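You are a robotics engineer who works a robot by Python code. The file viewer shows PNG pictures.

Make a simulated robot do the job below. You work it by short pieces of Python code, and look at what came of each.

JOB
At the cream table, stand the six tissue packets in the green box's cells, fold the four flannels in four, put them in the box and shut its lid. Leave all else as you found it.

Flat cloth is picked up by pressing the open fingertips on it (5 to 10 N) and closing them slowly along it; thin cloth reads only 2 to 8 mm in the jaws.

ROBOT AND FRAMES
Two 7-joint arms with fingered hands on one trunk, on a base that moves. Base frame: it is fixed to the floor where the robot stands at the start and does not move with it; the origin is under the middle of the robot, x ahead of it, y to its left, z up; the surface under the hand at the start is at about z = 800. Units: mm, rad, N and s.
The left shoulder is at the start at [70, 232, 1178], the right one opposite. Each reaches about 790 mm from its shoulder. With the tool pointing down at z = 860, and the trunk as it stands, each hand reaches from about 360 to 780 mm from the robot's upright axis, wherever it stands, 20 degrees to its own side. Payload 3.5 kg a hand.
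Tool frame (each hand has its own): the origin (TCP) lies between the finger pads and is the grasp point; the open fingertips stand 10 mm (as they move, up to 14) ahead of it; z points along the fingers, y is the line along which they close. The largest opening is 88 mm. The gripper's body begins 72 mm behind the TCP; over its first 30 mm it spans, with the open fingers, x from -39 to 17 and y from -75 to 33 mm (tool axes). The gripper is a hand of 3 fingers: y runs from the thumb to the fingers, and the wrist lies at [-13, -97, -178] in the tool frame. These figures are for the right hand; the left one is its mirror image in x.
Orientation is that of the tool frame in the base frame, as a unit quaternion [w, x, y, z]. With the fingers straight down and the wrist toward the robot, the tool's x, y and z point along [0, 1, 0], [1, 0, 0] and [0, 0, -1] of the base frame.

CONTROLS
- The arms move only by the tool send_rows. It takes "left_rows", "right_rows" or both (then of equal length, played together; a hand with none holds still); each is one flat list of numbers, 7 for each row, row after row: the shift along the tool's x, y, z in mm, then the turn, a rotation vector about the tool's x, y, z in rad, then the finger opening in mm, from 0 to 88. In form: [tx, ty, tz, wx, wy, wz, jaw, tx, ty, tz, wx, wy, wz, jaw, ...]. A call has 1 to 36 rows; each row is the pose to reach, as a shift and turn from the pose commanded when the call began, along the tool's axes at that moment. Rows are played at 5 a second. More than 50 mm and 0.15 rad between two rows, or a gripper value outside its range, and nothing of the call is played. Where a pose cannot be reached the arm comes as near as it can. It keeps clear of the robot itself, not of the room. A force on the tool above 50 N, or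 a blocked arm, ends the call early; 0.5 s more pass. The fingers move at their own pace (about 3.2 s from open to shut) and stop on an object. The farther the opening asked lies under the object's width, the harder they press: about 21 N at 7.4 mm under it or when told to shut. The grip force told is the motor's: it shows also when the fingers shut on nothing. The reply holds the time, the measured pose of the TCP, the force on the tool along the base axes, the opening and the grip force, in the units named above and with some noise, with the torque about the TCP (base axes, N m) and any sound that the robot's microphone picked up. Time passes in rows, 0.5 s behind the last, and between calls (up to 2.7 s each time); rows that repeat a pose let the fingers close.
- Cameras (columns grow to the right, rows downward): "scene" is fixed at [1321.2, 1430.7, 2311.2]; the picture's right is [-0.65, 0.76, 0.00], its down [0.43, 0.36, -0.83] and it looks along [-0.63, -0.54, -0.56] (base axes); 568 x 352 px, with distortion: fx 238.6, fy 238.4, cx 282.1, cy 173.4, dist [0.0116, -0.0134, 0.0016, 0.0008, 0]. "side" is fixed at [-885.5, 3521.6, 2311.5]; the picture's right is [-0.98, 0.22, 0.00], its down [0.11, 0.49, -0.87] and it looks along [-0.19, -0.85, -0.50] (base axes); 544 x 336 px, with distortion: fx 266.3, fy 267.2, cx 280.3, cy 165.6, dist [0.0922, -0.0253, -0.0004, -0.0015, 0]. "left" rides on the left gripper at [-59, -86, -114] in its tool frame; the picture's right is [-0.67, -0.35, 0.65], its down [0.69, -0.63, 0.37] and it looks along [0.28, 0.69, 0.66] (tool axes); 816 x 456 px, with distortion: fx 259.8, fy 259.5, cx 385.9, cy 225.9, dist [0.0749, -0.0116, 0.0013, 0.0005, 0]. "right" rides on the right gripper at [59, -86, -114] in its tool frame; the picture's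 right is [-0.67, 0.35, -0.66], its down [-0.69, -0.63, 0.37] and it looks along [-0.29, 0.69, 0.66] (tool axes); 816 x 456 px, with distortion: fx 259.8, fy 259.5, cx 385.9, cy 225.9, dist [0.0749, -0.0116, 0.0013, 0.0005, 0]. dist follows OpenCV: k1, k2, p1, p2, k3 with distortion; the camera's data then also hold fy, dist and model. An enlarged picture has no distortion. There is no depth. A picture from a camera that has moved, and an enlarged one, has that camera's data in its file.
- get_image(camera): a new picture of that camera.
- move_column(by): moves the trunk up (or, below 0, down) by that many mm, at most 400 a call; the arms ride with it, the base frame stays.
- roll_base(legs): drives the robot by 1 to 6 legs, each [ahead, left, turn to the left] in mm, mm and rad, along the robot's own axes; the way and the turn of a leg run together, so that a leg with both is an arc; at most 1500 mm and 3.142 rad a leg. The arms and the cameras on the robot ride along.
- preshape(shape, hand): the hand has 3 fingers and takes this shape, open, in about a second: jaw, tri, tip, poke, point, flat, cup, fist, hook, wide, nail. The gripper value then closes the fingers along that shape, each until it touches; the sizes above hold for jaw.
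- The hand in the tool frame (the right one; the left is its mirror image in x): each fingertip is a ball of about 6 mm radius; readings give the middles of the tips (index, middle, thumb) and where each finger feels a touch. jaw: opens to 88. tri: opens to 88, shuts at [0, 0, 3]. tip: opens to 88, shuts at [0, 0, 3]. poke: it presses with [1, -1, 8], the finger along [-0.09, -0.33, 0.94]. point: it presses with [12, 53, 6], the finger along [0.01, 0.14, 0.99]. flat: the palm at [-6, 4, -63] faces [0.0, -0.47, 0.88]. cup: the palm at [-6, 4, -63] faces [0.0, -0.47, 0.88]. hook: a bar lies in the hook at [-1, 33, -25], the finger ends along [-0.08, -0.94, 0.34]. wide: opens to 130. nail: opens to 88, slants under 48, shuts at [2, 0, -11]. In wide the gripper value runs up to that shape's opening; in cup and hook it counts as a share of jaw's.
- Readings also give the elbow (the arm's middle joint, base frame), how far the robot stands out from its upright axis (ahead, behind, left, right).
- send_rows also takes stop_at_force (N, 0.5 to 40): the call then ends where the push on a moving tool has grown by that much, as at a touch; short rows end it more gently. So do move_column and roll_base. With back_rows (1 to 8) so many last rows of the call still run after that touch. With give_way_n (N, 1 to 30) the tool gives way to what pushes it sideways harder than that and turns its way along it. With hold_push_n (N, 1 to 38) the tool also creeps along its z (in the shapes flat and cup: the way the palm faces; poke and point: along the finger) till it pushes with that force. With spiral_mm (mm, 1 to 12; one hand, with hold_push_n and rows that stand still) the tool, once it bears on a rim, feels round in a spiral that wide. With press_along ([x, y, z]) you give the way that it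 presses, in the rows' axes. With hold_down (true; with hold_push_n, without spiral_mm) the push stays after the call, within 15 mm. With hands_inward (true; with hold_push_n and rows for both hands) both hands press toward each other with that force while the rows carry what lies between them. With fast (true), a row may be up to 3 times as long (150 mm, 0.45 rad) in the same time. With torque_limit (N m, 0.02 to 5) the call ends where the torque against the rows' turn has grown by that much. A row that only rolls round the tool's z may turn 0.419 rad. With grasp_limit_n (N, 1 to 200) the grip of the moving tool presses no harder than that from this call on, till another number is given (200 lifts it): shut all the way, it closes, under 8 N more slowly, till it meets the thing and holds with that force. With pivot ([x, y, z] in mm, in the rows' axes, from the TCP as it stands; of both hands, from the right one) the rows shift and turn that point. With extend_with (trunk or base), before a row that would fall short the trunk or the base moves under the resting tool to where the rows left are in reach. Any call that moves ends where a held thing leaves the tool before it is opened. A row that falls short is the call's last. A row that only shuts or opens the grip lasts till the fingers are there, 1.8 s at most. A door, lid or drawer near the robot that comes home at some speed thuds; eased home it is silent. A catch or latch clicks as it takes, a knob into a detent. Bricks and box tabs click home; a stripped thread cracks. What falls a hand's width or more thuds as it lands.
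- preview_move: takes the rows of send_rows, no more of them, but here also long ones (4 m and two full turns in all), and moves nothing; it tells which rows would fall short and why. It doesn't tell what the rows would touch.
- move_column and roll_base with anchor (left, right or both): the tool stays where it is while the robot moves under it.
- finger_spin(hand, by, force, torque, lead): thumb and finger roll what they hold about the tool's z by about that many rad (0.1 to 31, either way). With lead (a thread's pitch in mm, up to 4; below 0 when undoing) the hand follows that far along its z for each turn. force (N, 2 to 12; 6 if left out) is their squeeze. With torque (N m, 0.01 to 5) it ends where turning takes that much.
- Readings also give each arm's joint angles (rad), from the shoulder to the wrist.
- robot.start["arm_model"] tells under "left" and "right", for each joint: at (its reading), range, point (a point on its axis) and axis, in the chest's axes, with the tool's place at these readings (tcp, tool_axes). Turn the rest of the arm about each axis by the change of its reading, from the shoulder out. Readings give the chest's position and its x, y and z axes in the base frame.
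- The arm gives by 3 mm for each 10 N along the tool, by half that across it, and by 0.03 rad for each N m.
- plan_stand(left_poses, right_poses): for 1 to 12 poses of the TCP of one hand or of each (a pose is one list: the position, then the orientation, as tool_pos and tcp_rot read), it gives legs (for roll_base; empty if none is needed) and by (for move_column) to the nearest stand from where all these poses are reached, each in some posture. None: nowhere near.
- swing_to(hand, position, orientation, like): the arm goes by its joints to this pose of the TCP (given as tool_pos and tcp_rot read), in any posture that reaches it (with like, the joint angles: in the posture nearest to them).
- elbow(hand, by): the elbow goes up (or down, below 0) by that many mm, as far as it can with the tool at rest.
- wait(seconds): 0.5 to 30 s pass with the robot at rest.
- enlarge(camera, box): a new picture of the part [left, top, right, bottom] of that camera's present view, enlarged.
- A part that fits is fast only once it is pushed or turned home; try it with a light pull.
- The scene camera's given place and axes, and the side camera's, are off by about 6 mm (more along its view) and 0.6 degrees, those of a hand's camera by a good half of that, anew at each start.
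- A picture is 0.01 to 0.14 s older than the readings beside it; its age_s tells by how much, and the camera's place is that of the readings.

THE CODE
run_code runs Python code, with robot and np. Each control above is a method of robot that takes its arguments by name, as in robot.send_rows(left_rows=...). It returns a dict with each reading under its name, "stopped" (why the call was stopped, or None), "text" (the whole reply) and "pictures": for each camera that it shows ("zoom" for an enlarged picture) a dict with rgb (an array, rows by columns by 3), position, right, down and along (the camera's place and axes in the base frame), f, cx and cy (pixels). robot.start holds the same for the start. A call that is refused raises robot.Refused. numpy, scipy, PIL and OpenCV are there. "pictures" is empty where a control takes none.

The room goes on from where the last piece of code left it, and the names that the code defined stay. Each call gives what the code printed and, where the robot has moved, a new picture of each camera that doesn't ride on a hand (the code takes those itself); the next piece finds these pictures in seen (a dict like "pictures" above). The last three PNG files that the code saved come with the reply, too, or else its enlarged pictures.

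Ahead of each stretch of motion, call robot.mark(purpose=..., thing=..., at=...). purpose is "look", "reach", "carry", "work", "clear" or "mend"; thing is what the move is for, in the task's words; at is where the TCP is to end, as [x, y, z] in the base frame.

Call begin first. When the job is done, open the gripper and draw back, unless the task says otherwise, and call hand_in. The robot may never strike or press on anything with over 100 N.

Request:
begin()

```text
The code runs in /workdir/runs/start0.
time: 0.0
left_tool_pos: [453.4, 94.5, 1209.2]
left_tcp_rot: [0.0, 0.706, 0.708, 0.0]
left_wrist_force: [0.0, 0.0, 0.0]
left_ft_torque: [0.0, 0.0, 0.0]
left_grip_width: 87.6
left_finger_force: 0.0
left_shape: jaw
left_fingertips: [[-4.7, 48.6, 2.0], [9.1, 49.9, 3.6], [-0.8, -49.5, 1.1]]
left_joint angles: [2.107, 1.093, -1.218, 1.963, 2.182, -1.946, 1.986]
left_elbow: [285.0, 381.0, 1329.0]
right_tool_pos: [422.3, -369.6, 1193.3]
right_tcp_rot: [-0.001, 0.707, 0.707, 0.0]
right_wrist_force: [0.0, 0.0, 0.0]
right_ft_torque: [0.0, 0.0, 0.0]
right_grip_width: 87.6
right_finger_force: 0.0
right_shape: jaw
right_fingertips: [[4.8, 49.5, 2.2], [-8.5, 50.2, 3.3], [0.0, -49.7, 0.1]]
right_joint angles: [0.529, 2.293, -0.115, 1.976, 2.377, -1.159, 0.778]
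right_elbow: [50.0, -468.0, 1350.0]
trunk travel left (down, up): [-232.0, 222.0]
robot x, y, heading: [-1.0, 0.8, 0.001]
stands out: [520.0, 230.0, 440.0, 540.0]
chest position: [12.4, -0.9, 1155.5]
chest axes: [[0.991, 0.0001, -0.1336], [0.0, 1.0, 0.0008], [0.1336, -0.0008, 0.991]]
at 0 s; pictures: scene, side
```

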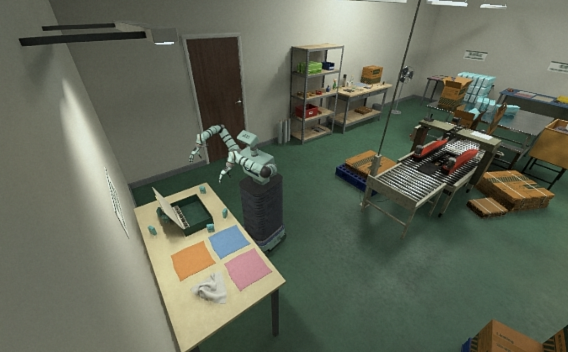

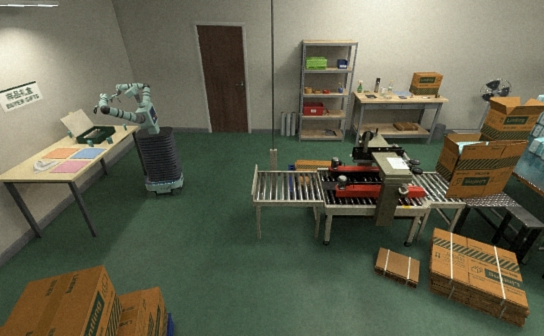

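```python
import numpy as np, cv2
from PIL import Image
print(robot.start.keys())
for k,v in robot.start['pictures'].items(): print(k,{a:(b if a!='rgb' else b.shape) for a,b in v.items()})
print(robot.start['arm_model'])
def save(p,name,s=1):
    im=Image.fromarray(p['rgb'])
    if s!=1: im=im.resize((int(im.width*s),int(im.height*s)),Image.LANCZOS)
    im.save(name)
r=robot.enlarge(camera='scene',box=[120,170,300,352]); Z0=r['pictures']['zoom']; save(Z0,'z0.png')
print({a:(b if a!='rgb' else b.shape) for a,b in Z0.items()})
L0=robot.get_image(camera='left')['pictures']['left']; save(L0,'l0.png',1.5)
R0=robot.get_image(camera='right')['pictures']['right']; save(R0,'r0.png',1.5)
print({a:(b if a!='rgb' else b.shape) for a,b in L0.items()})
```

```text
dict_keys(['stopped', 'text', 'time', 'left_tool_pos', 'left_tcp_rot', 'left_wrist_force', 'left_ft_torque', 'left_grip_width', 'left_finger_force', 'left_shape', 'left_fingertips', 'left_joint angles', 'left_elbow', 'right_tool_pos', 'right_tcp_rot', 'right_wrist_force', 'right_ft_torque', 'right_grip_width', 'right_finger_force', 'right_shape', 'right_fingertips', 'right_joint angles', 'right_elbow', 'trunk travel left (down, up)', 'robot x, y, heading', 'stands out', 'chest position', 'chest axes', 'pictures', 'arm_model'])
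scene {'position': array([1321.2, 1430.7, 2311.2]), 'right': array([-0.6469,  0.7626,  0.    ]), 'down': array([ 0.4253,  0.3608, -0.83  ]), 'along': array([-0.6329, -0.5369, -0.5578]), 'f': 238.6, 'cx': 282.1, 'cy': 173.4, 'fy': 238.4, 'dist': array([ 0.0116, -0.0134,  0.0016,  0.0008,  0.    ]), 'model': 'radial', 'age_s': 0.112, 'rgb': (352, 568, 3)}
right {'position': array([ 336.1, -311.6, 1307.5]), 'right': array([ 0.3473, -0.6717,  0.6545]), 'down': array([-0.6307, -0.6838, -0.3671]), 'along': array([ 0.694 , -0.2853, -0.6611]), 'f': 259.8, 'cx': 385.9, 'cy': 225.9, 'fy': 259.5, 'dist': array([ 0.0749, -0.0116,  0.0013,  0.0005,  0.    ]), 'model': 'radial', 'age_s': 0.03, 'rgb': (456, 816, 3)}
left {'position': array([ 367.3,   35. , 1322.9]), 'right': array([-0.3484, -0.6704, -0.6552]), 'down': array([-0.6292,  0.6854, -0.3666]), 'along': array([ 0.6948,  0.2845, -0.6606]), 'f': 259.8, 'cx': 385.9, 'cy': 225.9, 'fy': 259.5, 'dist': array([ 0.0749, -0.0116,  0.0013,  0.0005,  0.    ]), 'model': 'radial', 'age_s': 0.041, 'rgb': (456, 816, 3)}
side {'position': array([-885.5, 3521.6, 2311.5]), 'right': array([-0.9764,  0.2158,  0.    ]), 'down': array([ 0.1081,  0.489 , -0.8656]), 'along': array([-0.1867, -0.8452, -0.5008]), 'f': 266.3, 'cx': 280.3, 'cy': 165.6, 'fy': 267.2, 'dist': array([ 0.0922, -0.0253, -0.0004, -0.0015,  0.    ]), 'model': 'radial', 'age_s': 0.118, 'rgb': (336, 544, 3)}
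{'left': {'at': [2.10644, 1.09258, -1.21894, 1.96384, 2.18184, -1.94657, 1.98688], 'range': [[-1.15192, 2.96706], [-0.40143, 2.56563], [-2.56563, 2.56563], [0.03491, 2.51327], [-2.86234, 2.86234], [-2.86234, 2.86234], [-3.00197, 3.00197]], 'point': [[37.2, 173.9, 0.8], [54.2, 232.4, 29.5], [108.6, 284.4, 79.5], [247.1, 381.9, 208.3], [280.1, 299.0, 243.4], [306.7, 109.3, 276.9], [345.5, 109.3, 237.8]], 'axis': [[0.0006, -0.9556, -0.2948], [-0.5124, -0.2534, 0.8205], [-0.6024, -0.5749, -0.5537], [0.6919, -0.0303, -0.7213], [-0.1369, 0.9755, -0.1722], [-0.915, 0.3484, -0.2036], [-0.7043, 0.001, 0.7099]], 'slides': [False, False, False, False, False, False, False], 'tcp': [426.8, 96.4, 113.8], 'tool_axes': [[-0.0011, 1.0, -0.0025], [0.9908, 0.0015, 0.1352], [0.1352, -0.0023, -0.9908]]}, 'right': {'at': [0.52849, 2.29284, -0.11572, 1.97641, 2.37661, -1.15907, 0.77929], 'range': [[-1.15192, 2.96706], [-0.40143, 2.56563], [-2.56563, 2.56563], [0.03491, 2.51327], [-2.86234, 2.86234], [-2.86234, 2.86234], [-3.00197, 3.00197]], 'point': [[37.1, -172.1, 1.1], [47.2, -238.7, 3.7], [28.4, -307.9, 58.6], [10.8, -467.3, 198.5], [99.6, -452.7, 231.6], [278.1, -380.3, 257.8], [316.8, -380.3, 218.7]], 'axis': [[-0.0008, -0.9551, 0.2963], [-0.8624, -0.1493, -0.4836], [-0.208, -0.7665, 0.6076], [-0.3588, 0.6377, 0.6816], [0.9182, 0.3724, 0.1349], [0.784, -0.6164, 0.073], [0.7038, -0.0004, -0.7104]], 'slides': [False, False, False, False, False, False, False], 'tcp': [398.1, -367.7, 94.6], 'tool_axes': [[0.0004, 1.0, -0.0001], [0.9909, -0.0004, 0.1345], [0.1345, -0.0001, -0.9909]]}}
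{'position': array([1321.2, 1430.7, 2311.2]), 'right': array([-0.6469,  0.7626,  0.    ]), 'down': array([ 0.4253,  0.3608, -0.83  ]), 'along': array([-0.6329, -0.5369, -0.5578]), 'f': 459.8, 'cx': 423.2, 'cy': 6.8, 'age_s': 0.112, 'rgb': (351, 568, 3)}
{'position': array([ 367.3,   35. , 1322.9]), 'right': array([-0.3484, -0.6704, -0.6552]), 'down': array([-0.6292,  0.6854, -0.3666]), 'along': array([ 0.6948,  0.2845, -0.6606]), 'f': 259.8, 'cx': 385.9, 'cy': 225.9, 'fy': 259.5, 'dist': array([ 0.0749, -0.0116,  0.0013,  0.0005,  0.    ]), 'model': 'radial', 'age_s': 0.041, 'rgb': (456, 816, 3)}
at 0 s; pictures: z0.png, l0.png, r0.png
```

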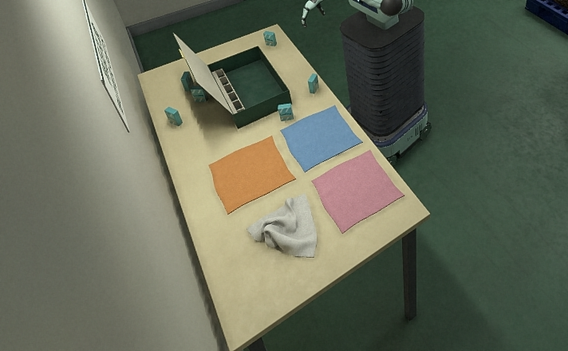

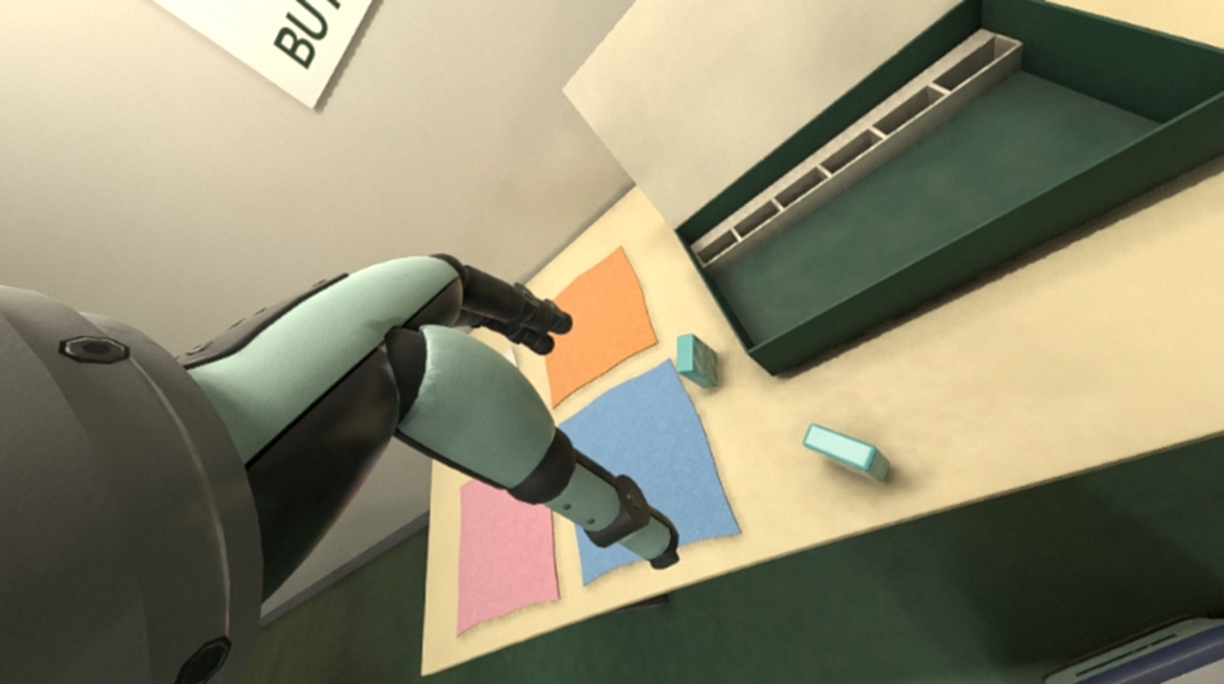

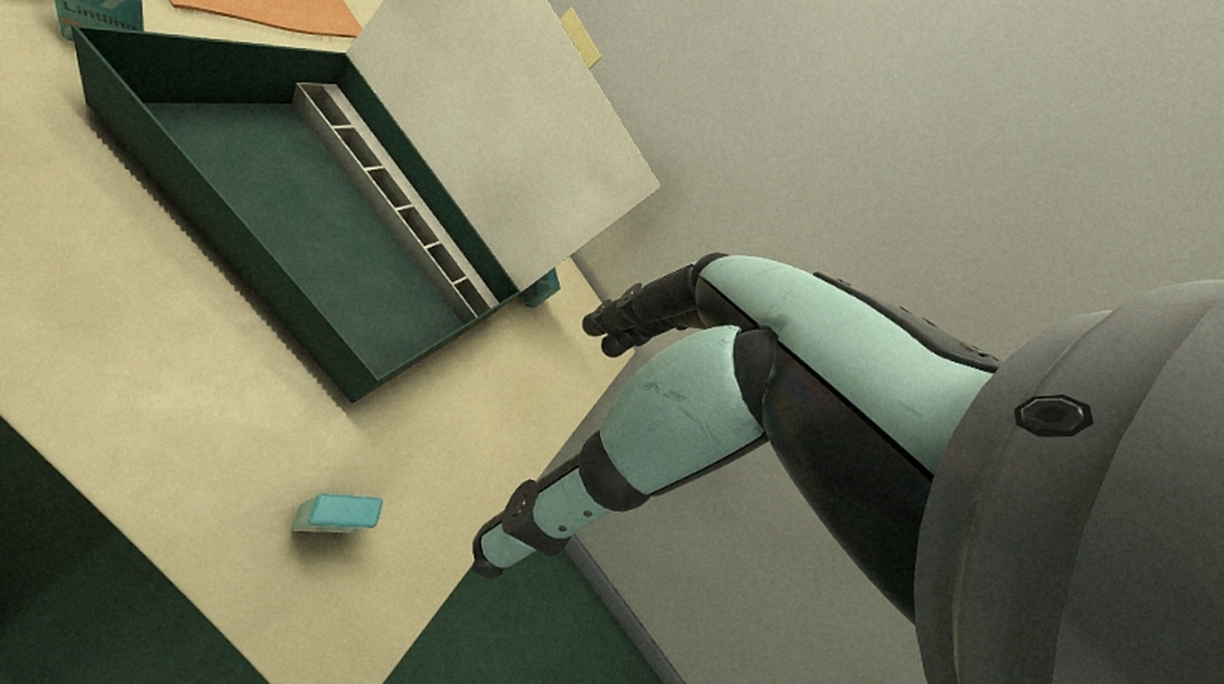

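```python
from scipy.spatial.transform import Rotation as Rot
from scipy.optimize import least_squares
def K_(p): return np.array([[p['f'],0,p['cx']],[0,p.get('fy',p['f']),p['cy']],[0,0,1.]])
def Rc(p):
    M=np.array([p['right'],p['down'],p['along']]); u,s,v=np.linalg.svd(M); return u@v
def proj(p,X):
    X=np.atleast_2d(np.array(X,float)); c=(X-p['position'])@Rc(p).T
    x=c[:,0]/c[:,2]; y=c[:,1]/c[:,2]
    if 'dist' in p and p['dist'] is not None:
        k1,k2,p1,p2,k3=p['dist']; r2=x*x+y*y; f=1+k1*r2+k2*r2*r2+k3*r2**3
        x,y=x*f+2*p1*x*y+p2*(r2+2*x*x), y*f+p1*(r2+2*y*y)+2*p2*x*y
        x=np.where((r2>4.5),1e4,x)
    x=np.where(c[:,2]<=0,1e4,x)
    return np.stack([x*p['f']+p['cx'],y*p.get('fy',p['f'])+p['cy']],1)
def ray(p,uv):
    uv=np.array(uv,float).reshape(-1,1,2)
    d=np.array(p['dist'],float) if 'dist' in p else np.zeros(5)
    n=cv2.undistortPointsIter(uv,K_(p),d,None,None,(cv2.TERM_CRITERIA_COUNT|cv2.TERM_CRITERIA_EPS,50,1e-9)).reshape(-1,2)
    v=np.c_[n,np.ones(len(n))]@Rc(p); return v/np.linalg.norm(v,axis=1)[:,None]
def onz(p,uv,z):
    v=ray(p,uv); t=(z-p['position'][2])/v[:,2]; return p['position']+v*t[:,None]
def tri(obs):
    A=np.zeros((3,3)); b=np.zeros(3)
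    for p,uv in obs:
        v=ray(p,uv)[0]; M=np.eye(3)-np.outer(v,v); A+=M; b+=M@p['position']
    X=np.linalg.solve(A,b)
    e=[np.linalg.norm(np.cross(X-p['position'],ray(p,uv)[0])) for p,uv in obs]
    return X.round(1),np.round(e,1)
def ortho(p,xr,yr,z,s=1.0,name=None,grid=50,gain=1.0):
    # picture: up = +x, left = +y
    H=int((xr[1]-xr[0])*s); W=int((yr[1]-yr[0])*s)
    xs=xr[1]-(np.arange(H)+.5)/s; ys=yr[1]-(np.arange(W)+.5)/s
    XX,YY=np.meshgrid(xs,ys,indexing='ij')
    uv=proj(p,np.c_[XX.ravel(),YY.ravel(),np.full(XX.size,z)]).astype(np.float32).reshape(H,W,2)
    im=cv2.remap(p['rgb'],uv[...,0],uv[...,1],cv2.INTER_CUBIC)
    if gain!=1: im=np.clip(im*gain,0,255).astype(np.uint8)
    if grid:
        ov=im.copy()
        for x in range(int(np.ceil(xr[0]/grid)*grid),int(xr[1]),grid):
            r=int((xr[1]-x)*s); cv2.line(ov,(0,r),(W,r),(255,255,255),1); cv2.putText(im,str(x),(2,r-2),0,0.4,(255,0,0),1); cv2.putText(ov,str(x),(2,r-2),0,0.4,(255,0,0),1)
        for y in range(int(np.ceil(yr[0]/grid)*grid),int(yr[1]),grid):
            c=int((yr[1]-y)*s); cv2.line(ov,(c,0),(c,H),(255,255,255),1); cv2.putText(im,str(y),(c+2,12),0,0.4,(255,0,0),1); cv2.putText(ov,str(y),(c+2,12),0,0.4,(255,0,0),1)
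        im=cv2.addWeighted(im,0.75,ov,0.25,0)
    if name: Image.fromarray(im).save(name)
    return im
def zoom(cam,box,name=None,s=2):
    p=robot.enlarge(camera=cam,box=[int(b) for b in box])['pictures']['zoom']
    if name: save(p,name,s)
    return p
Z1=zoom('scene',[140,180,235,239],'z1.png')
Z2=zoom('scene',[165,222,280,312],'z2.png')
Z3=zoom('side',[50,100,145,159],'z3.png')
```

```text
at 0 s; pictures: z1.png, z2.png, z3.png
```

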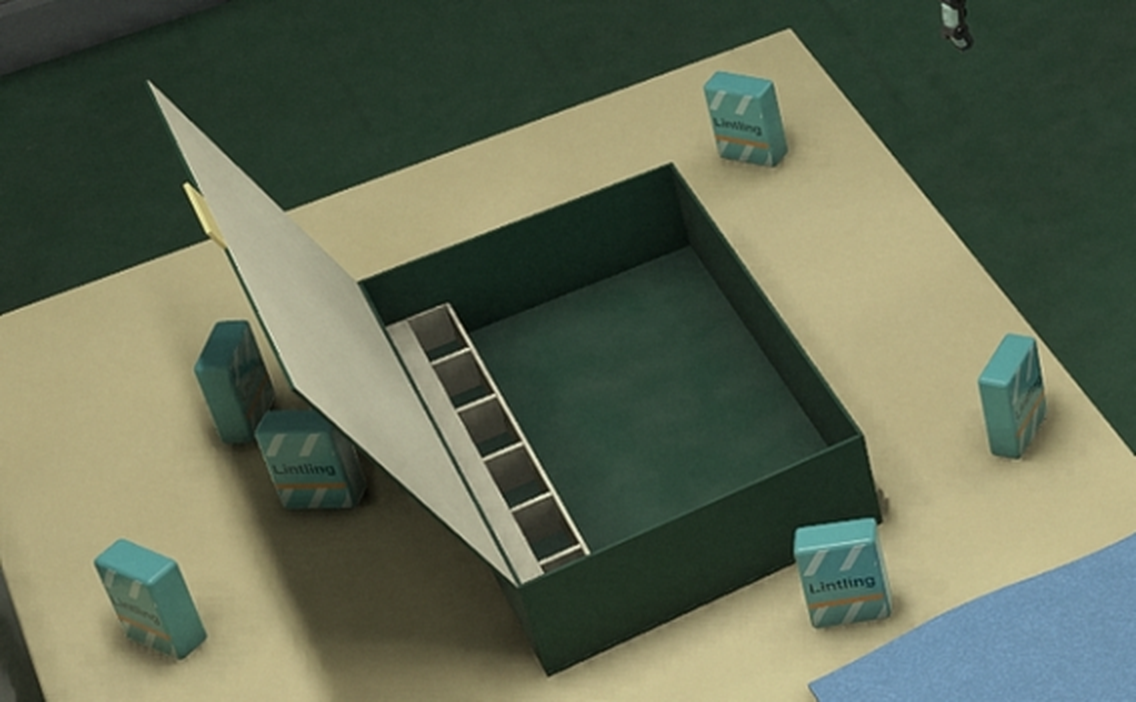

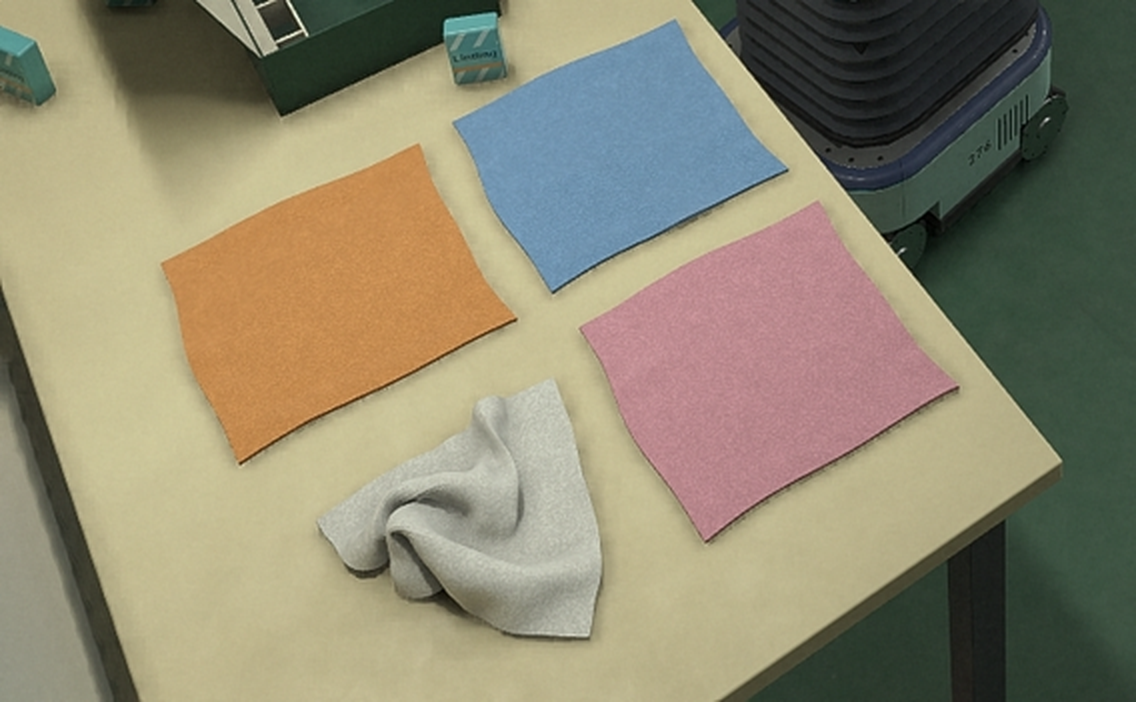

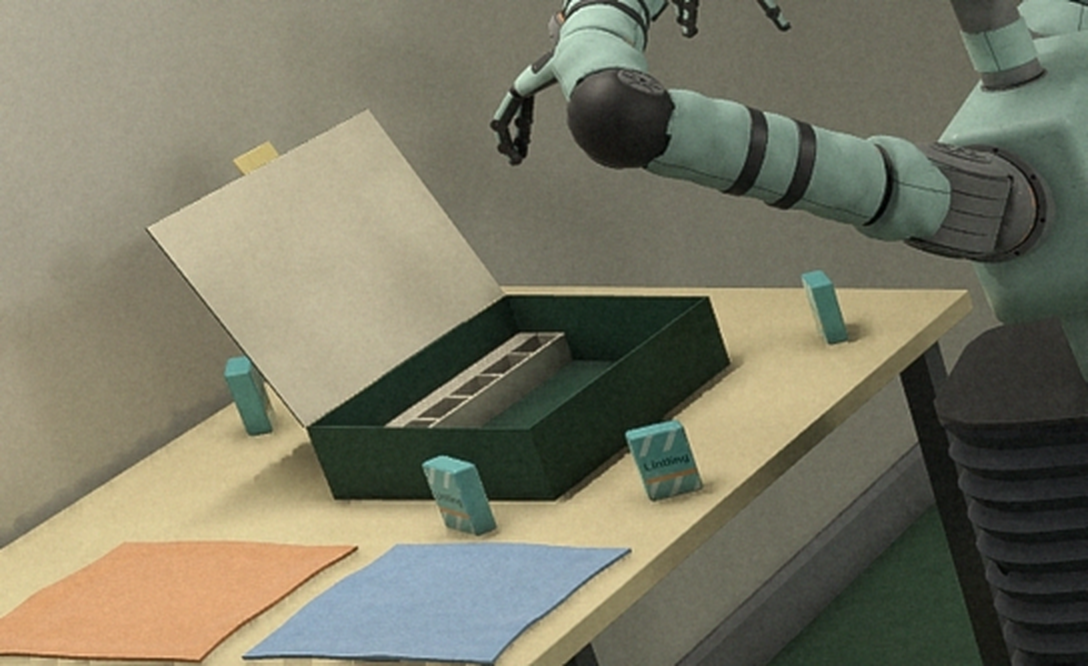

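```python
ortho(Z0,(200,1150),(-750,1150),800,0.7,'o0.png',100)
ortho(L0,(200,1150),(-750,1150),800,0.7,'o1.png',100)
ortho(R0,(200,1150),(-750,1150),800,0.7,'o2.png',100)
```

```text
at 0 s; pictures: o0.png, o1.png, o2.png
```

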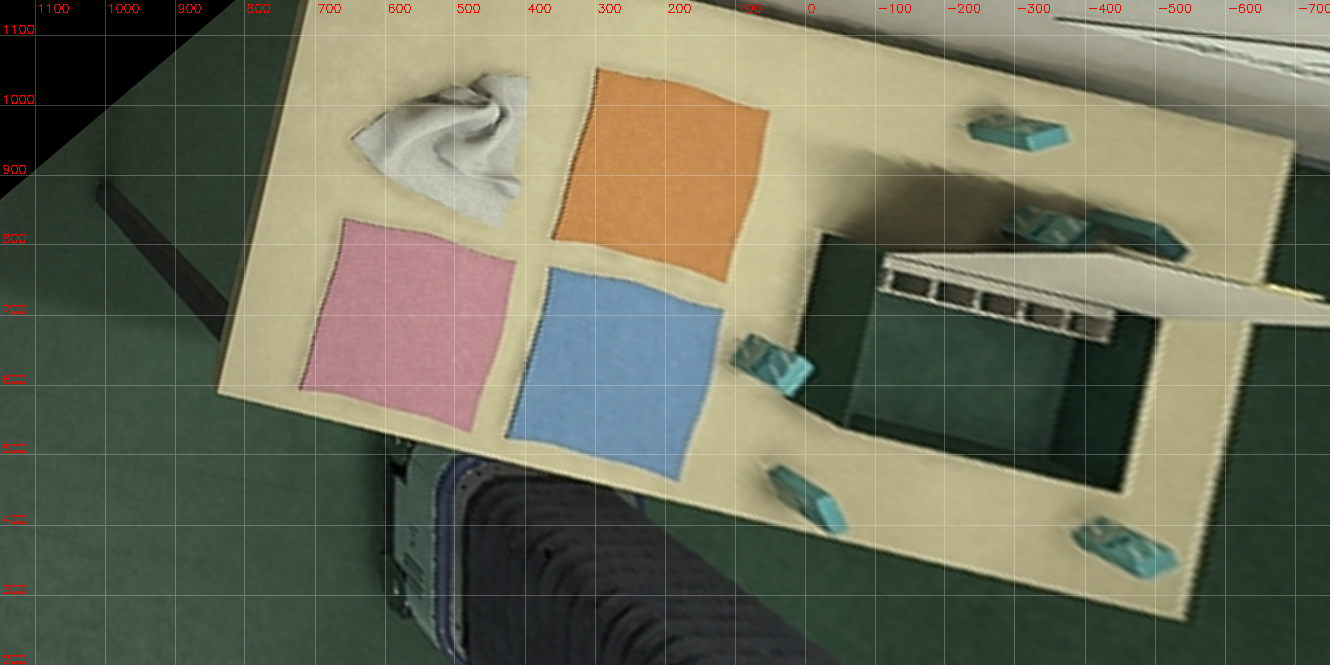

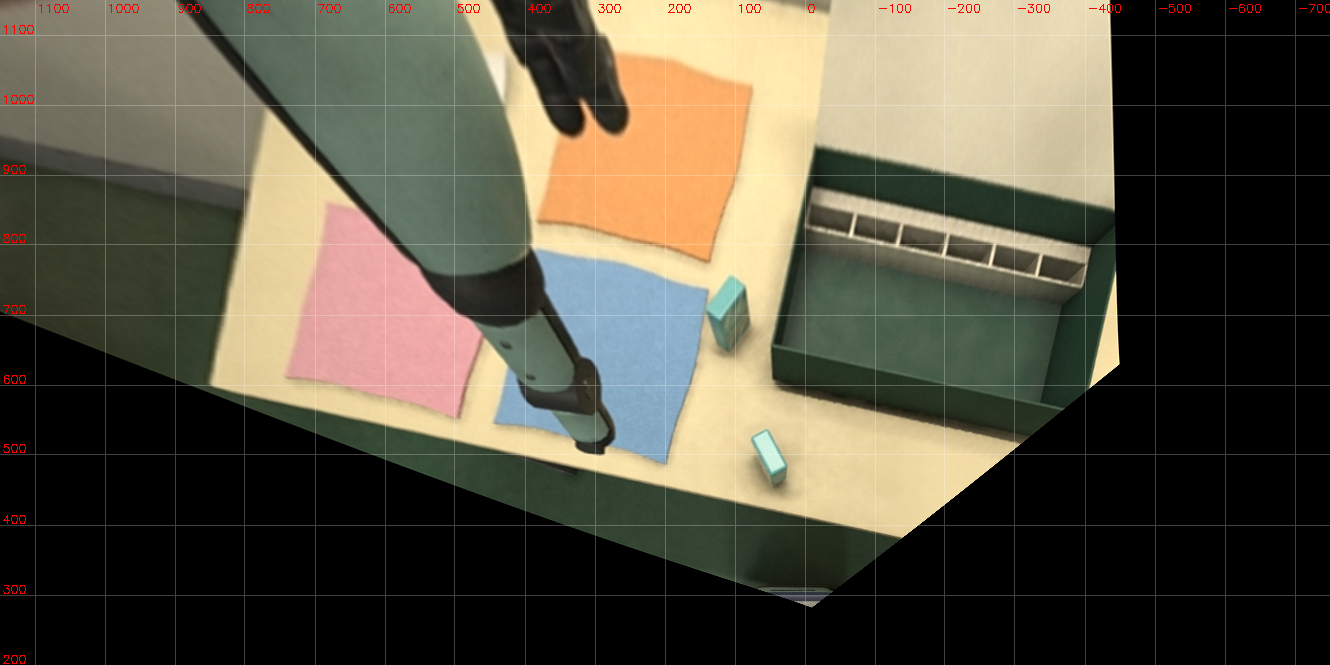

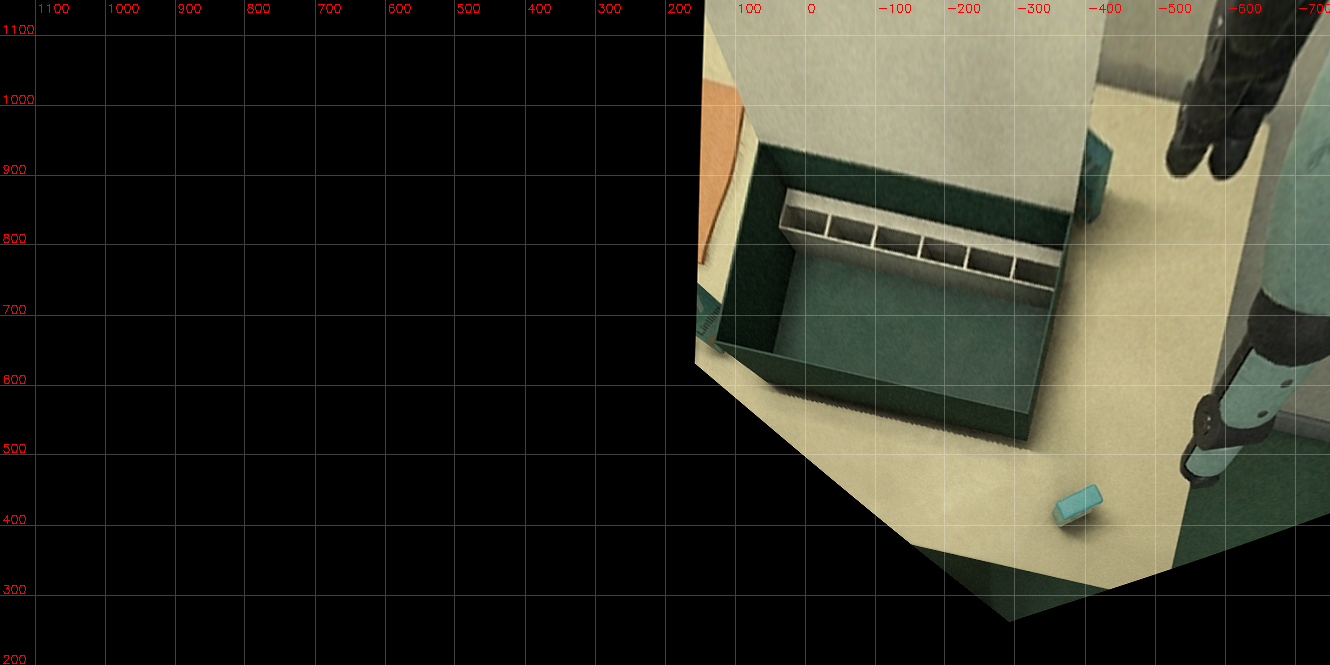

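```python
LA=zoom('left',[430,0,816,260],'a.png',1.5)
RA=zoom('right',[30,0,450,280],'b.png',1.5)
LB=zoom('left',[430,200,630,340],'c.png',1.5)
print(LA['rgb'].shape,RA['rgb'].shape,LB['rgb'].shape)
```

```text
(453, 816, 3) (453, 816, 3) (453, 816, 3)
at 0 s; pictures: a.png, b.png, c.png
```

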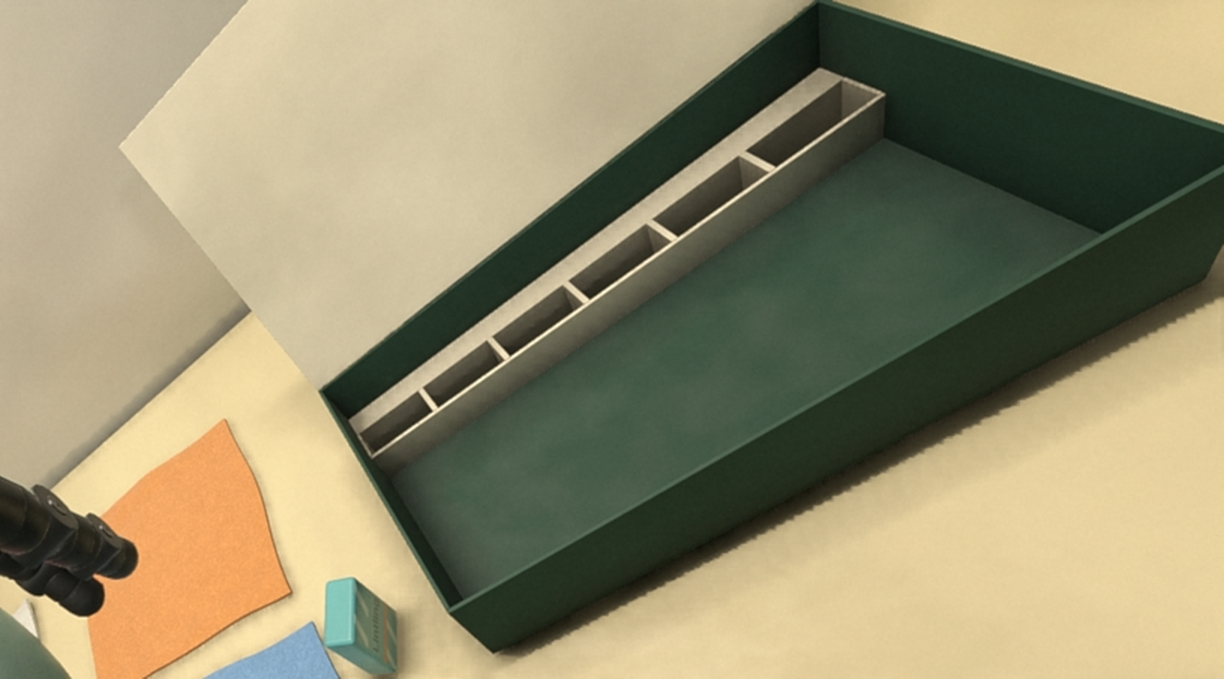

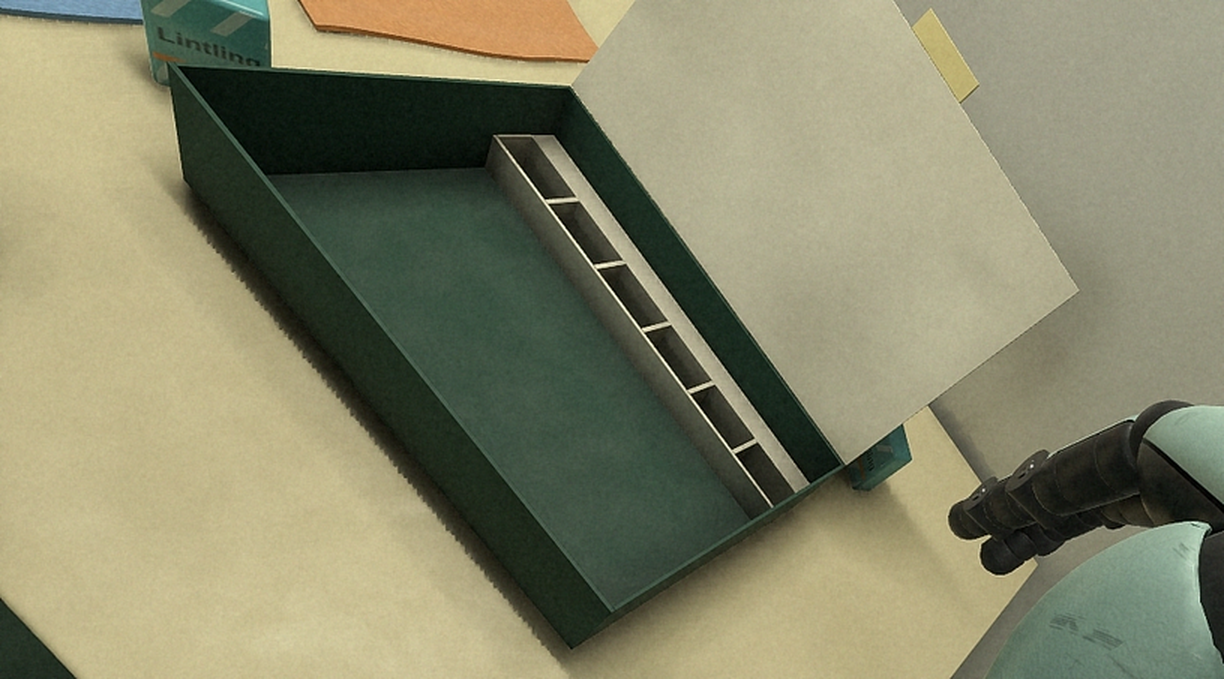

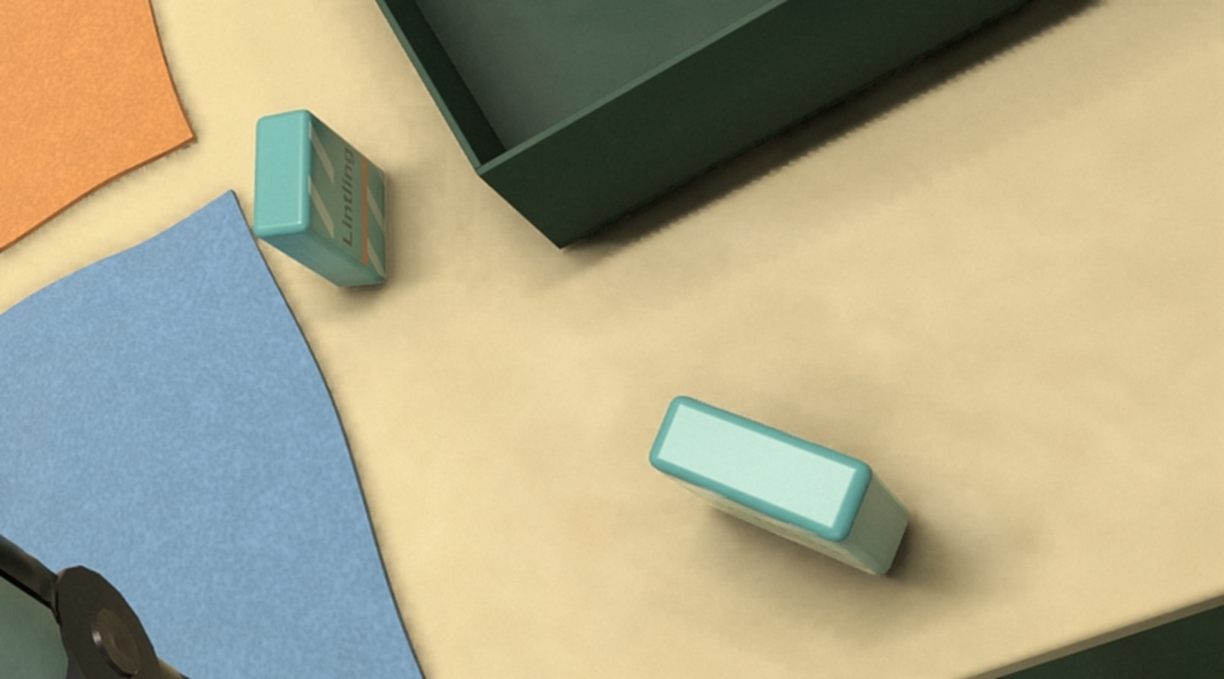

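```python
def sc(uv,s): return (np.array(uv,float)+.5)/s-.5
OBS=[]
def add(cam,p,s,d):
    for k,uv in d.items(): OBS.append((cam,p,k,sc(uv,s)))
add('left',LA,1.5,dict(tFL=(449,610),bFL=(495,653),tBL=(320,391),bFR=(1204,280),lidL=(119,147),iFR=(885,94),iBR=(820,68),iFL=(373,457),
  d1f=(436,410),d2f=(507,358),d3f=(586,301),d4f=(673,239),d5f=(773,169),d1b=(422,391),d2b=(491,340),d3b=(567,283),d4b=(651,222),d5b=(745,153),oNR=(291,594),oFR=(225,419),bluFR=(313,622)))
add('right',RA,1.5,dict(tFL=(168,62),bFL=(184,181),tBL=(571,87),tBR=(845,466),tFR=(612,617),bFR=(571,649),lidR=(1079,291),iFL=(494,135),
  d1f=(545,202),d2f=(595,267),d3f=(643,330),d4f=(689,391),d5f=(734,451),d1b=(578,200),d2b=(625,263),d3b=(669,325),d4b=(713,384),d5b=(755,442),oNR=(318,28),tabL=(931,8),tabR=(979,86)))
add('scene',Z1,2,dict(tFL=(863,435),bFL=(882,521),tBL=(517,587),bBL=(548,676),tFR=(672,163),tBR=(358,283),lidL=(294,388),lidR=(148,80),TFR=(790,28),bluFR=(809,684),iFR=(448,304),tabR=(185,184)))
add('side',Z3,2,dict(tFL=(529,430),bFL=(556,499),tBL=(306,428),bBL=(333,498),tFR=(709,296),bFR=(731,362),tBR=(504,294),lidL=(146,229),lidR=(368,109),TFR=(966,290),bluNR=(631,549),bluFR=(395,545),oNR=(357,547),oFR=(124,543),bluNL=(494,661),bluFL=(244,657),tabL=(233,160),tabR=(268,142)))
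add('scene',Z2,2,dict(oNR=(418,144),oFR=(161,264),oNL=(517,318),bluNR=(675,19),bluFR=(453,123),bluFL=(552,291),bluNL=(788,169),pNR=(819,201),pFL=(706,541),pNL=(959,386),TFL=(1062,461)))
add('left',L0,1.5,dict(TFL=(421,676),pNL=(457,636),pNR=(559,599),pFL=(461,486),bluNL=(584,586),bluNR=(740,533),oNL=(554,407)))
CAMS=['scene','side','left','right']
def corr(p,c):
    q=dict(p); R=Rc(p); dR=Rot.from_rotvec(c[3:]).as_matrix()
    R2=dR@R
    q['position']=p['position']+c[:3]@R
    q['right'],q['down'],q['along']=R2
    return q
def bundle(OBS,fix={},extra=None):
    names=sorted({o[2] for o in OBS}); names=[n for n in names if sum(o[2]==n for o in OBS)>1 or n in fix]
    X0=np.array([tri([(o[1],o[3]) for o in OBS if o[2]==n])[0] if n not in fix else fix[n] for n in names])
    sig={'scene':[6,6,10,.0105,.0105,.0105],'side':[6,6,10,.0105,.0105,.0105],'left':[3,3,4,.006,.006,.006],'right':[3,3,4,.006,.006,.006]}
    def res(x):
        C={c:x[6*i:6*i+6] for i,c in enumerate(CAMS)}; P=dict(zip(names,x[24:].reshape(-1,3)))
        r=[C[c]/sig[c] for c in CAMS]; cache={}
        for cam,p,k,uv in OBS:
            if k in P:
                if id(p) not in cache: cache[id(p)]=corr(p,C[cam])
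                r.append((proj(cache[id(p)],P[k])[0]-uv)/0.8)
        for k in fix: r.append((P[k]-fix[k])/1.0)
        if extra: r.append(np.array(extra(P)))
        return np.concatenate(r)
    s=least_squares(res,np.r_[np.zeros(24),X0.ravel()],loss='soft_l1',x_scale='jac')
    C={c:s.x[6*i:6*i+6] for i,c in enumerate(CAMS)}; P=dict(zip(names,s.x[24:].reshape(-1,3)))
    print('rms',np.sqrt(np.mean(s.fun**2)))
    return C,P
def ex(P):
    t=[P[k][2] for k in ['bFL','bFR','bBL','TFL','TFR']]; f=[P[k][2] for k in P if k[0] in 'op' or k.startswith('blu')]
    u=[P[k][2] for k in ['tFL','tFR','tBL','tBR']]; d=[P[k][2] for k in P if k[0] in 'di']
    return np.r_[(t-np.mean(t))/.7,(f-np.mean(f))/1,(u-np.mean(u))/.5,(d-np.mean(d))/.5,(np.mean(t)-800)/4]
CC,PP=bundle(OBS,extra=ex)
np.set_printoptions(suppress=True,precision=3,linewidth=150)
for c in CC: print(c,CC[c])
for k in PP: print(k,PP[k].round(1))
```

```text
rms 0.43318392643337206
scene [ 0.899 -0.874 -7.113  0.004  0.005  0.011]
side [-2.243 -0.676 -1.515  0.005 -0.007  0.005]
left [ 0.883  1.787 -0.566  0.003 -0.001 -0.003]
right [ 0.164  0.258  3.176 -0.002 -0.002  0.006]
TFL [596.5 849.4 802.2]
TFR [ 294.7 -515.3  802.3]
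bBL [837.5  -4.4 802.6]
bFL [601.   46.4 802.4]
bFR [ 520.2 -319.9  802.3]
bluFL [783.2 378.8 804.9]
bluFR [726.  137.6 805.1]
bluNL [538.8 440.  805. ]
bluNR [481.7 198.8 805.2]
d1b [799.  -62.6 841.2]
d1f [771.4 -55.8 841.3]
d2b [ 785.9 -123.2  841.2]
d2f [ 759.3 -116.4  841.3]
d3b [ 772.1 -183.8  841.2]
d3f [ 746.5 -177.2  841.3]
d4b [ 758.7 -244.1  841.2]
d4f [ 733.4 -237.4  841.3]
d5b [ 744.8 -304.7  841.3]
d5f [ 719.3 -298.6  841.4]
iFL [782.9   3.8 841.3]
iFR [ 703.1 -357.8  841.2]
lidL [ 919.6  -22.1 1117. ]
lidR [ 836.7 -390.5 1117.2]
oFR [1009.6   75.3  805.2]
oNL [822.8 376.9 804.8]
oNR [766.  135.5 805. ]
pFL [848.8 672.6 804.9]
pNL [604.6 734.3 805.1]
pNR [546.6 492.3 805. ]
tBL [837.6  -5.3 888.8]
tBR [ 756.2 -372.4  888.9]
tFL [602.2  47.1 889. ]
tFR [ 519.3 -322.3  888.7]
tabL [ 890.7 -178.9 1134.2]
tabR [ 878.7 -237.8 1133.2]
at 0 s; pictures: none, as the robot has not moved
```

```python
def cz(cam,box,name=None,s=2): return corr(zoom(cam,box,name,s),CC[cam])
def cimg(cam,name=None,s=1.5):
    p=robot.get_image(camera=cam)['pictures'][cam]
    if name: save(p,name,s)
    return corr(p,CC[cam])
RB=cz('right',[180,305,290,375],'a.png',1.5)
RC=cz('right',[315,155,425,225],'b.png',1.5)
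ZA=cz('scene',[140,200,185,240],'c.png',2)
```

```text
at 0 s; pictures: a.png, b.png, c.png
```

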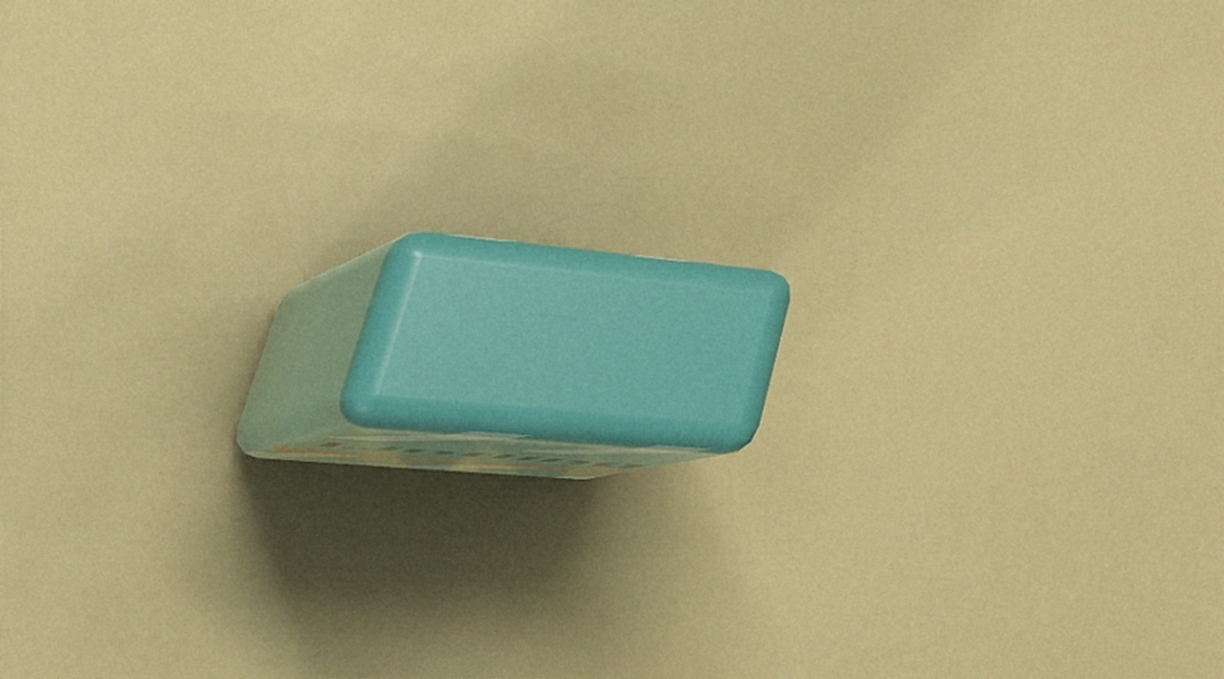

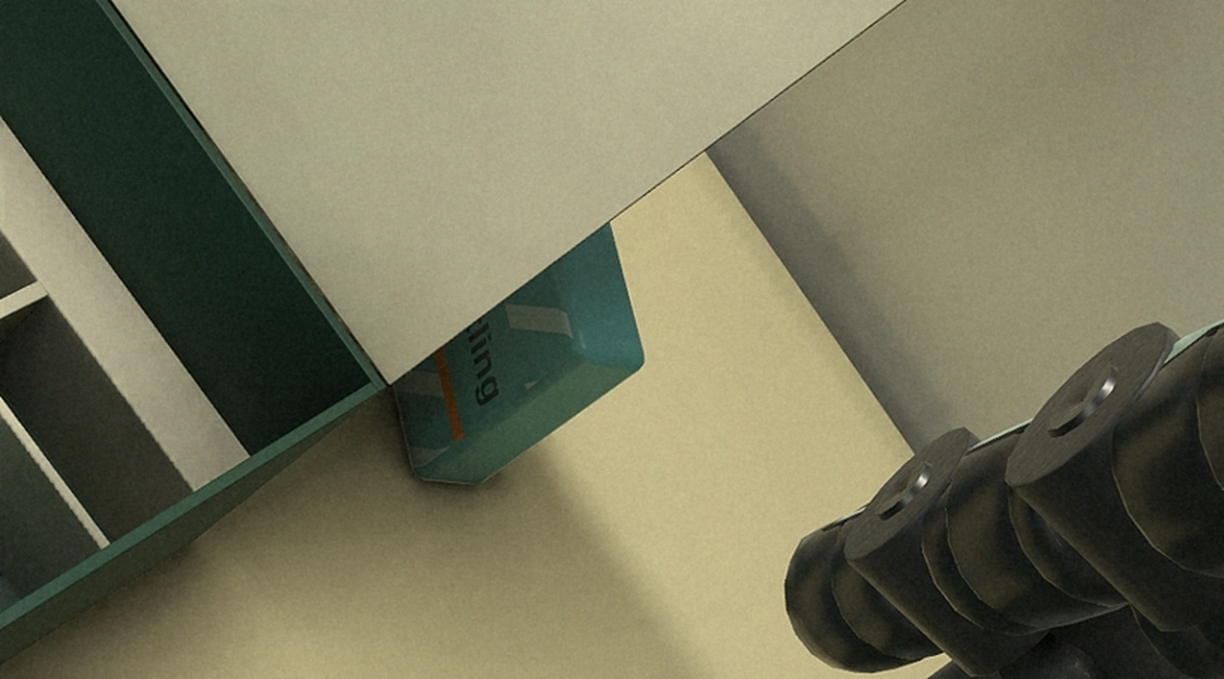

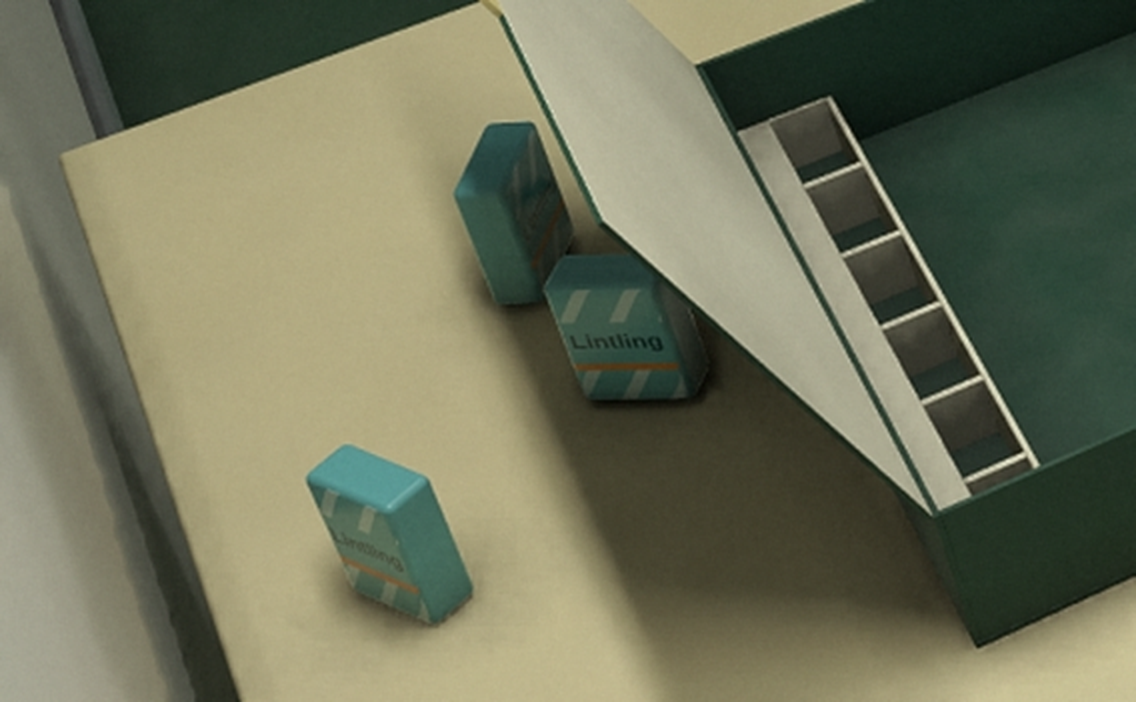

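```python
from scipy.spatial import ConvexHull
TZ=802.3
_s=np.array([[np.cos(a)*np.cos(b),np.sin(a)*np.cos(b),np.sin(b)] for a in np.linspace(0,np.pi/2,4) for b in np.linspace(0,np.pi/2,4)])
def rbox(d,r=3):
    pts=[]
    for sx in(-1,1):
        for sy in(-1,1):
            for sz in (-1,1):
                s=np.array([sx,sy,sz]); pts.append((np.array(d)/2-r+r*_s)*s)
    return np.concatenate(pts)
def Rz(a): return Rot.from_rotvec([0,0,a]).as_matrix()
def pk_pts(x,y,yaw,d,z0=TZ): return rbox(d)@Rz(yaw).T+[x,y,z0+d[2]/2]
def sd_hull(p,X,uv):
    h=ConvexHull(proj(p,X)); return (uv@h.equations[:,:2].T+h.equations[:,2]).max(1)
def teal(p,seed,smin=70,hr=(70,100),vmin=0):
    hsv=cv2.cvtColor(cv2.GaussianBlur(p['rgb'],(3,3),0),cv2.COLOR_RGB2HSV)
    m=((hsv[...,0]>=hr[0])&(hsv[...,0]<=hr[1])&(hsv[...,1]>smin)&(hsv[...,2]>vmin)).astype(np.uint8)
    return m
LBc=corr(LB,CC['left']); Z1c=corr(Z1,CC['scene']); Z3c=corr(Z3,CC['side']); RAc=corr(RA,CC['right']); LAc=corr(LA,CC['left'])
SIL={
 'C':[(RB,1.5,[(420,232),(500,238),(600,250),(700,261),(770,269),(789,290),(772,365),(757,425),(740,451),(660,466),(590,479),(500,474),(400,467),(260,457),(237,437),(255,375),(280,305),(340,268),(400,238)]),
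      (Z1c,2,[(716,72),(745,75),(772,80),(780,115),(787,150),(775,165),(745,162),(720,157),(712,125),(704,88)])],
 'B':[(LBc,1.5,[(683,396),(770,425),(862,461),(888,490),(908,519),(898,548),(885,573),(830,552),(760,523),(690,490),(653,465),(651,452),(662,425)]),
      (Z1c,2,[(1008,334),(1034,337),(1041,375),(1047,410),(1035,435),(1020,457),(993,455),(985,420),(978,380),(992,357)]),
      (Z3c,2,[(627,433),(650,425),(677,420),(690,450),(703,486),(680,495),(653,501),(640,470)])],
 'A':[(LBc,1.5,[(263,116),(285,112),(305,110),(345,140),(384,171),(385,225),(384,281),(365,286),(342,286),(300,262),(257,236),(255,175)]),
      (Z1c,2,[(798,528),(835,522),(872,518),(884,570),(892,614),(855,624),(815,628),(803,590),(794,548)]),
      (Z3c,2,[(423,463),(443,456),(474,464),(486,497),(496,528),(478,534),(447,526),(434,495)])],
 'F':[(ZA,2,[(346,445),(385,459),(426,477),(450,535),(473,592),(455,610),(434,624),(395,606),(355,587),(330,535),(306,481),(325,462)]),
      (Z3c,2,[(228,359),(246,357),(223,372),(236,403),(249,434),(270,432)])],
 'E':[(ZA,2,[(487,125),(510,122),(532,122),(552,175),(573,235),(560,265),(530,303),(501,304),(478,250),(454,191),(470,158)]),
      (RC,1.5,[(612,230),(628,295),(644,362),(560,428),(480,484),(450,483),(418,478),(405,440),(396,400)])],
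 'D':[(ZA,2,[(565,256),(600,255),(630,256),(545,287),(565,340),(590,400),(640,401),(690,399),(708,372),(700,335)])],
}
init={'A':(665,110,-.7),'B':(480,50,.45),'C':(420,-383,-1.1),'D':(850,-260,-.9),'E':(850,-370,.3),'F':(985,-230,1.3)}
names=list(init)
def res(x):
    d=x[:3]; r=[]
    for i,n in enumerate(names):
        X=pk_pts(*x[3+3*i:6+3*i],d)
        for p,s,pts in SIL[n]:
            mmpp=np.linalg.norm(X.mean(0)-p['position'])/p['f']
            r.append(sd_hull(p,X,sc(pts,s))*mmpp/(0.3 if mmpp<.7 else 1.0))
    return np.concatenate(r)
s=least_squares(res,np.r_[52,24,75,np.ravel([init[n] for n in names])],loss='soft_l1',x_scale=[1,1,1]+[1,1,.03]*6)
print(s.x[:3],np.sqrt(np.mean(s.fun**2)))
PK={n:s.x[3+3*i:6+3*i] for i,n in enumerate(names)}; PD=s.x[:3]
for n in PK: print(n,PK[n],np.degrees(PK[n][2]))
def draw(p,Xs,name,s=1.5):
    im=cv2.resize(p['rgb'],None,fx=s,fy=s,interpolation=cv2.INTER_CUBIC)
    for X in Xs:
        uv=(proj(p,X)+.5)*s-.5
        if np.abs(uv).max()>5000: continue
        cv2.polylines(im,[cv2.convexHull((uv*16).astype(np.int32))],True,(255,0,0),1,cv2.LINE_AA,4)
    Image.fromarray(im).save(name)
XS=[pk_pts(*PK[n],PD) for n in PK]
draw(Z1c,XS,'a.png',2); draw(RC,XS,'b.png'); draw(LBc,XS,'c.png')
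```

```text
[53.148 24.461 77.104] 1.0567039845694581
A [666.183 102.629  -0.647] -37.078487002071476
B [479.614  49.777   0.484] 27.71821788950908
C [ 420.374 -383.568   -1.112] -63.692824438350236
D [ 853.705 -275.872   -0.847] -48.54169333662137
E [ 851.169 -396.327    0.809] 46.33311675506301
F [ 991.031 -231.414    1.867] 106.96391549579734
at 0 s; pictures: a.png, b.png, c.png
```

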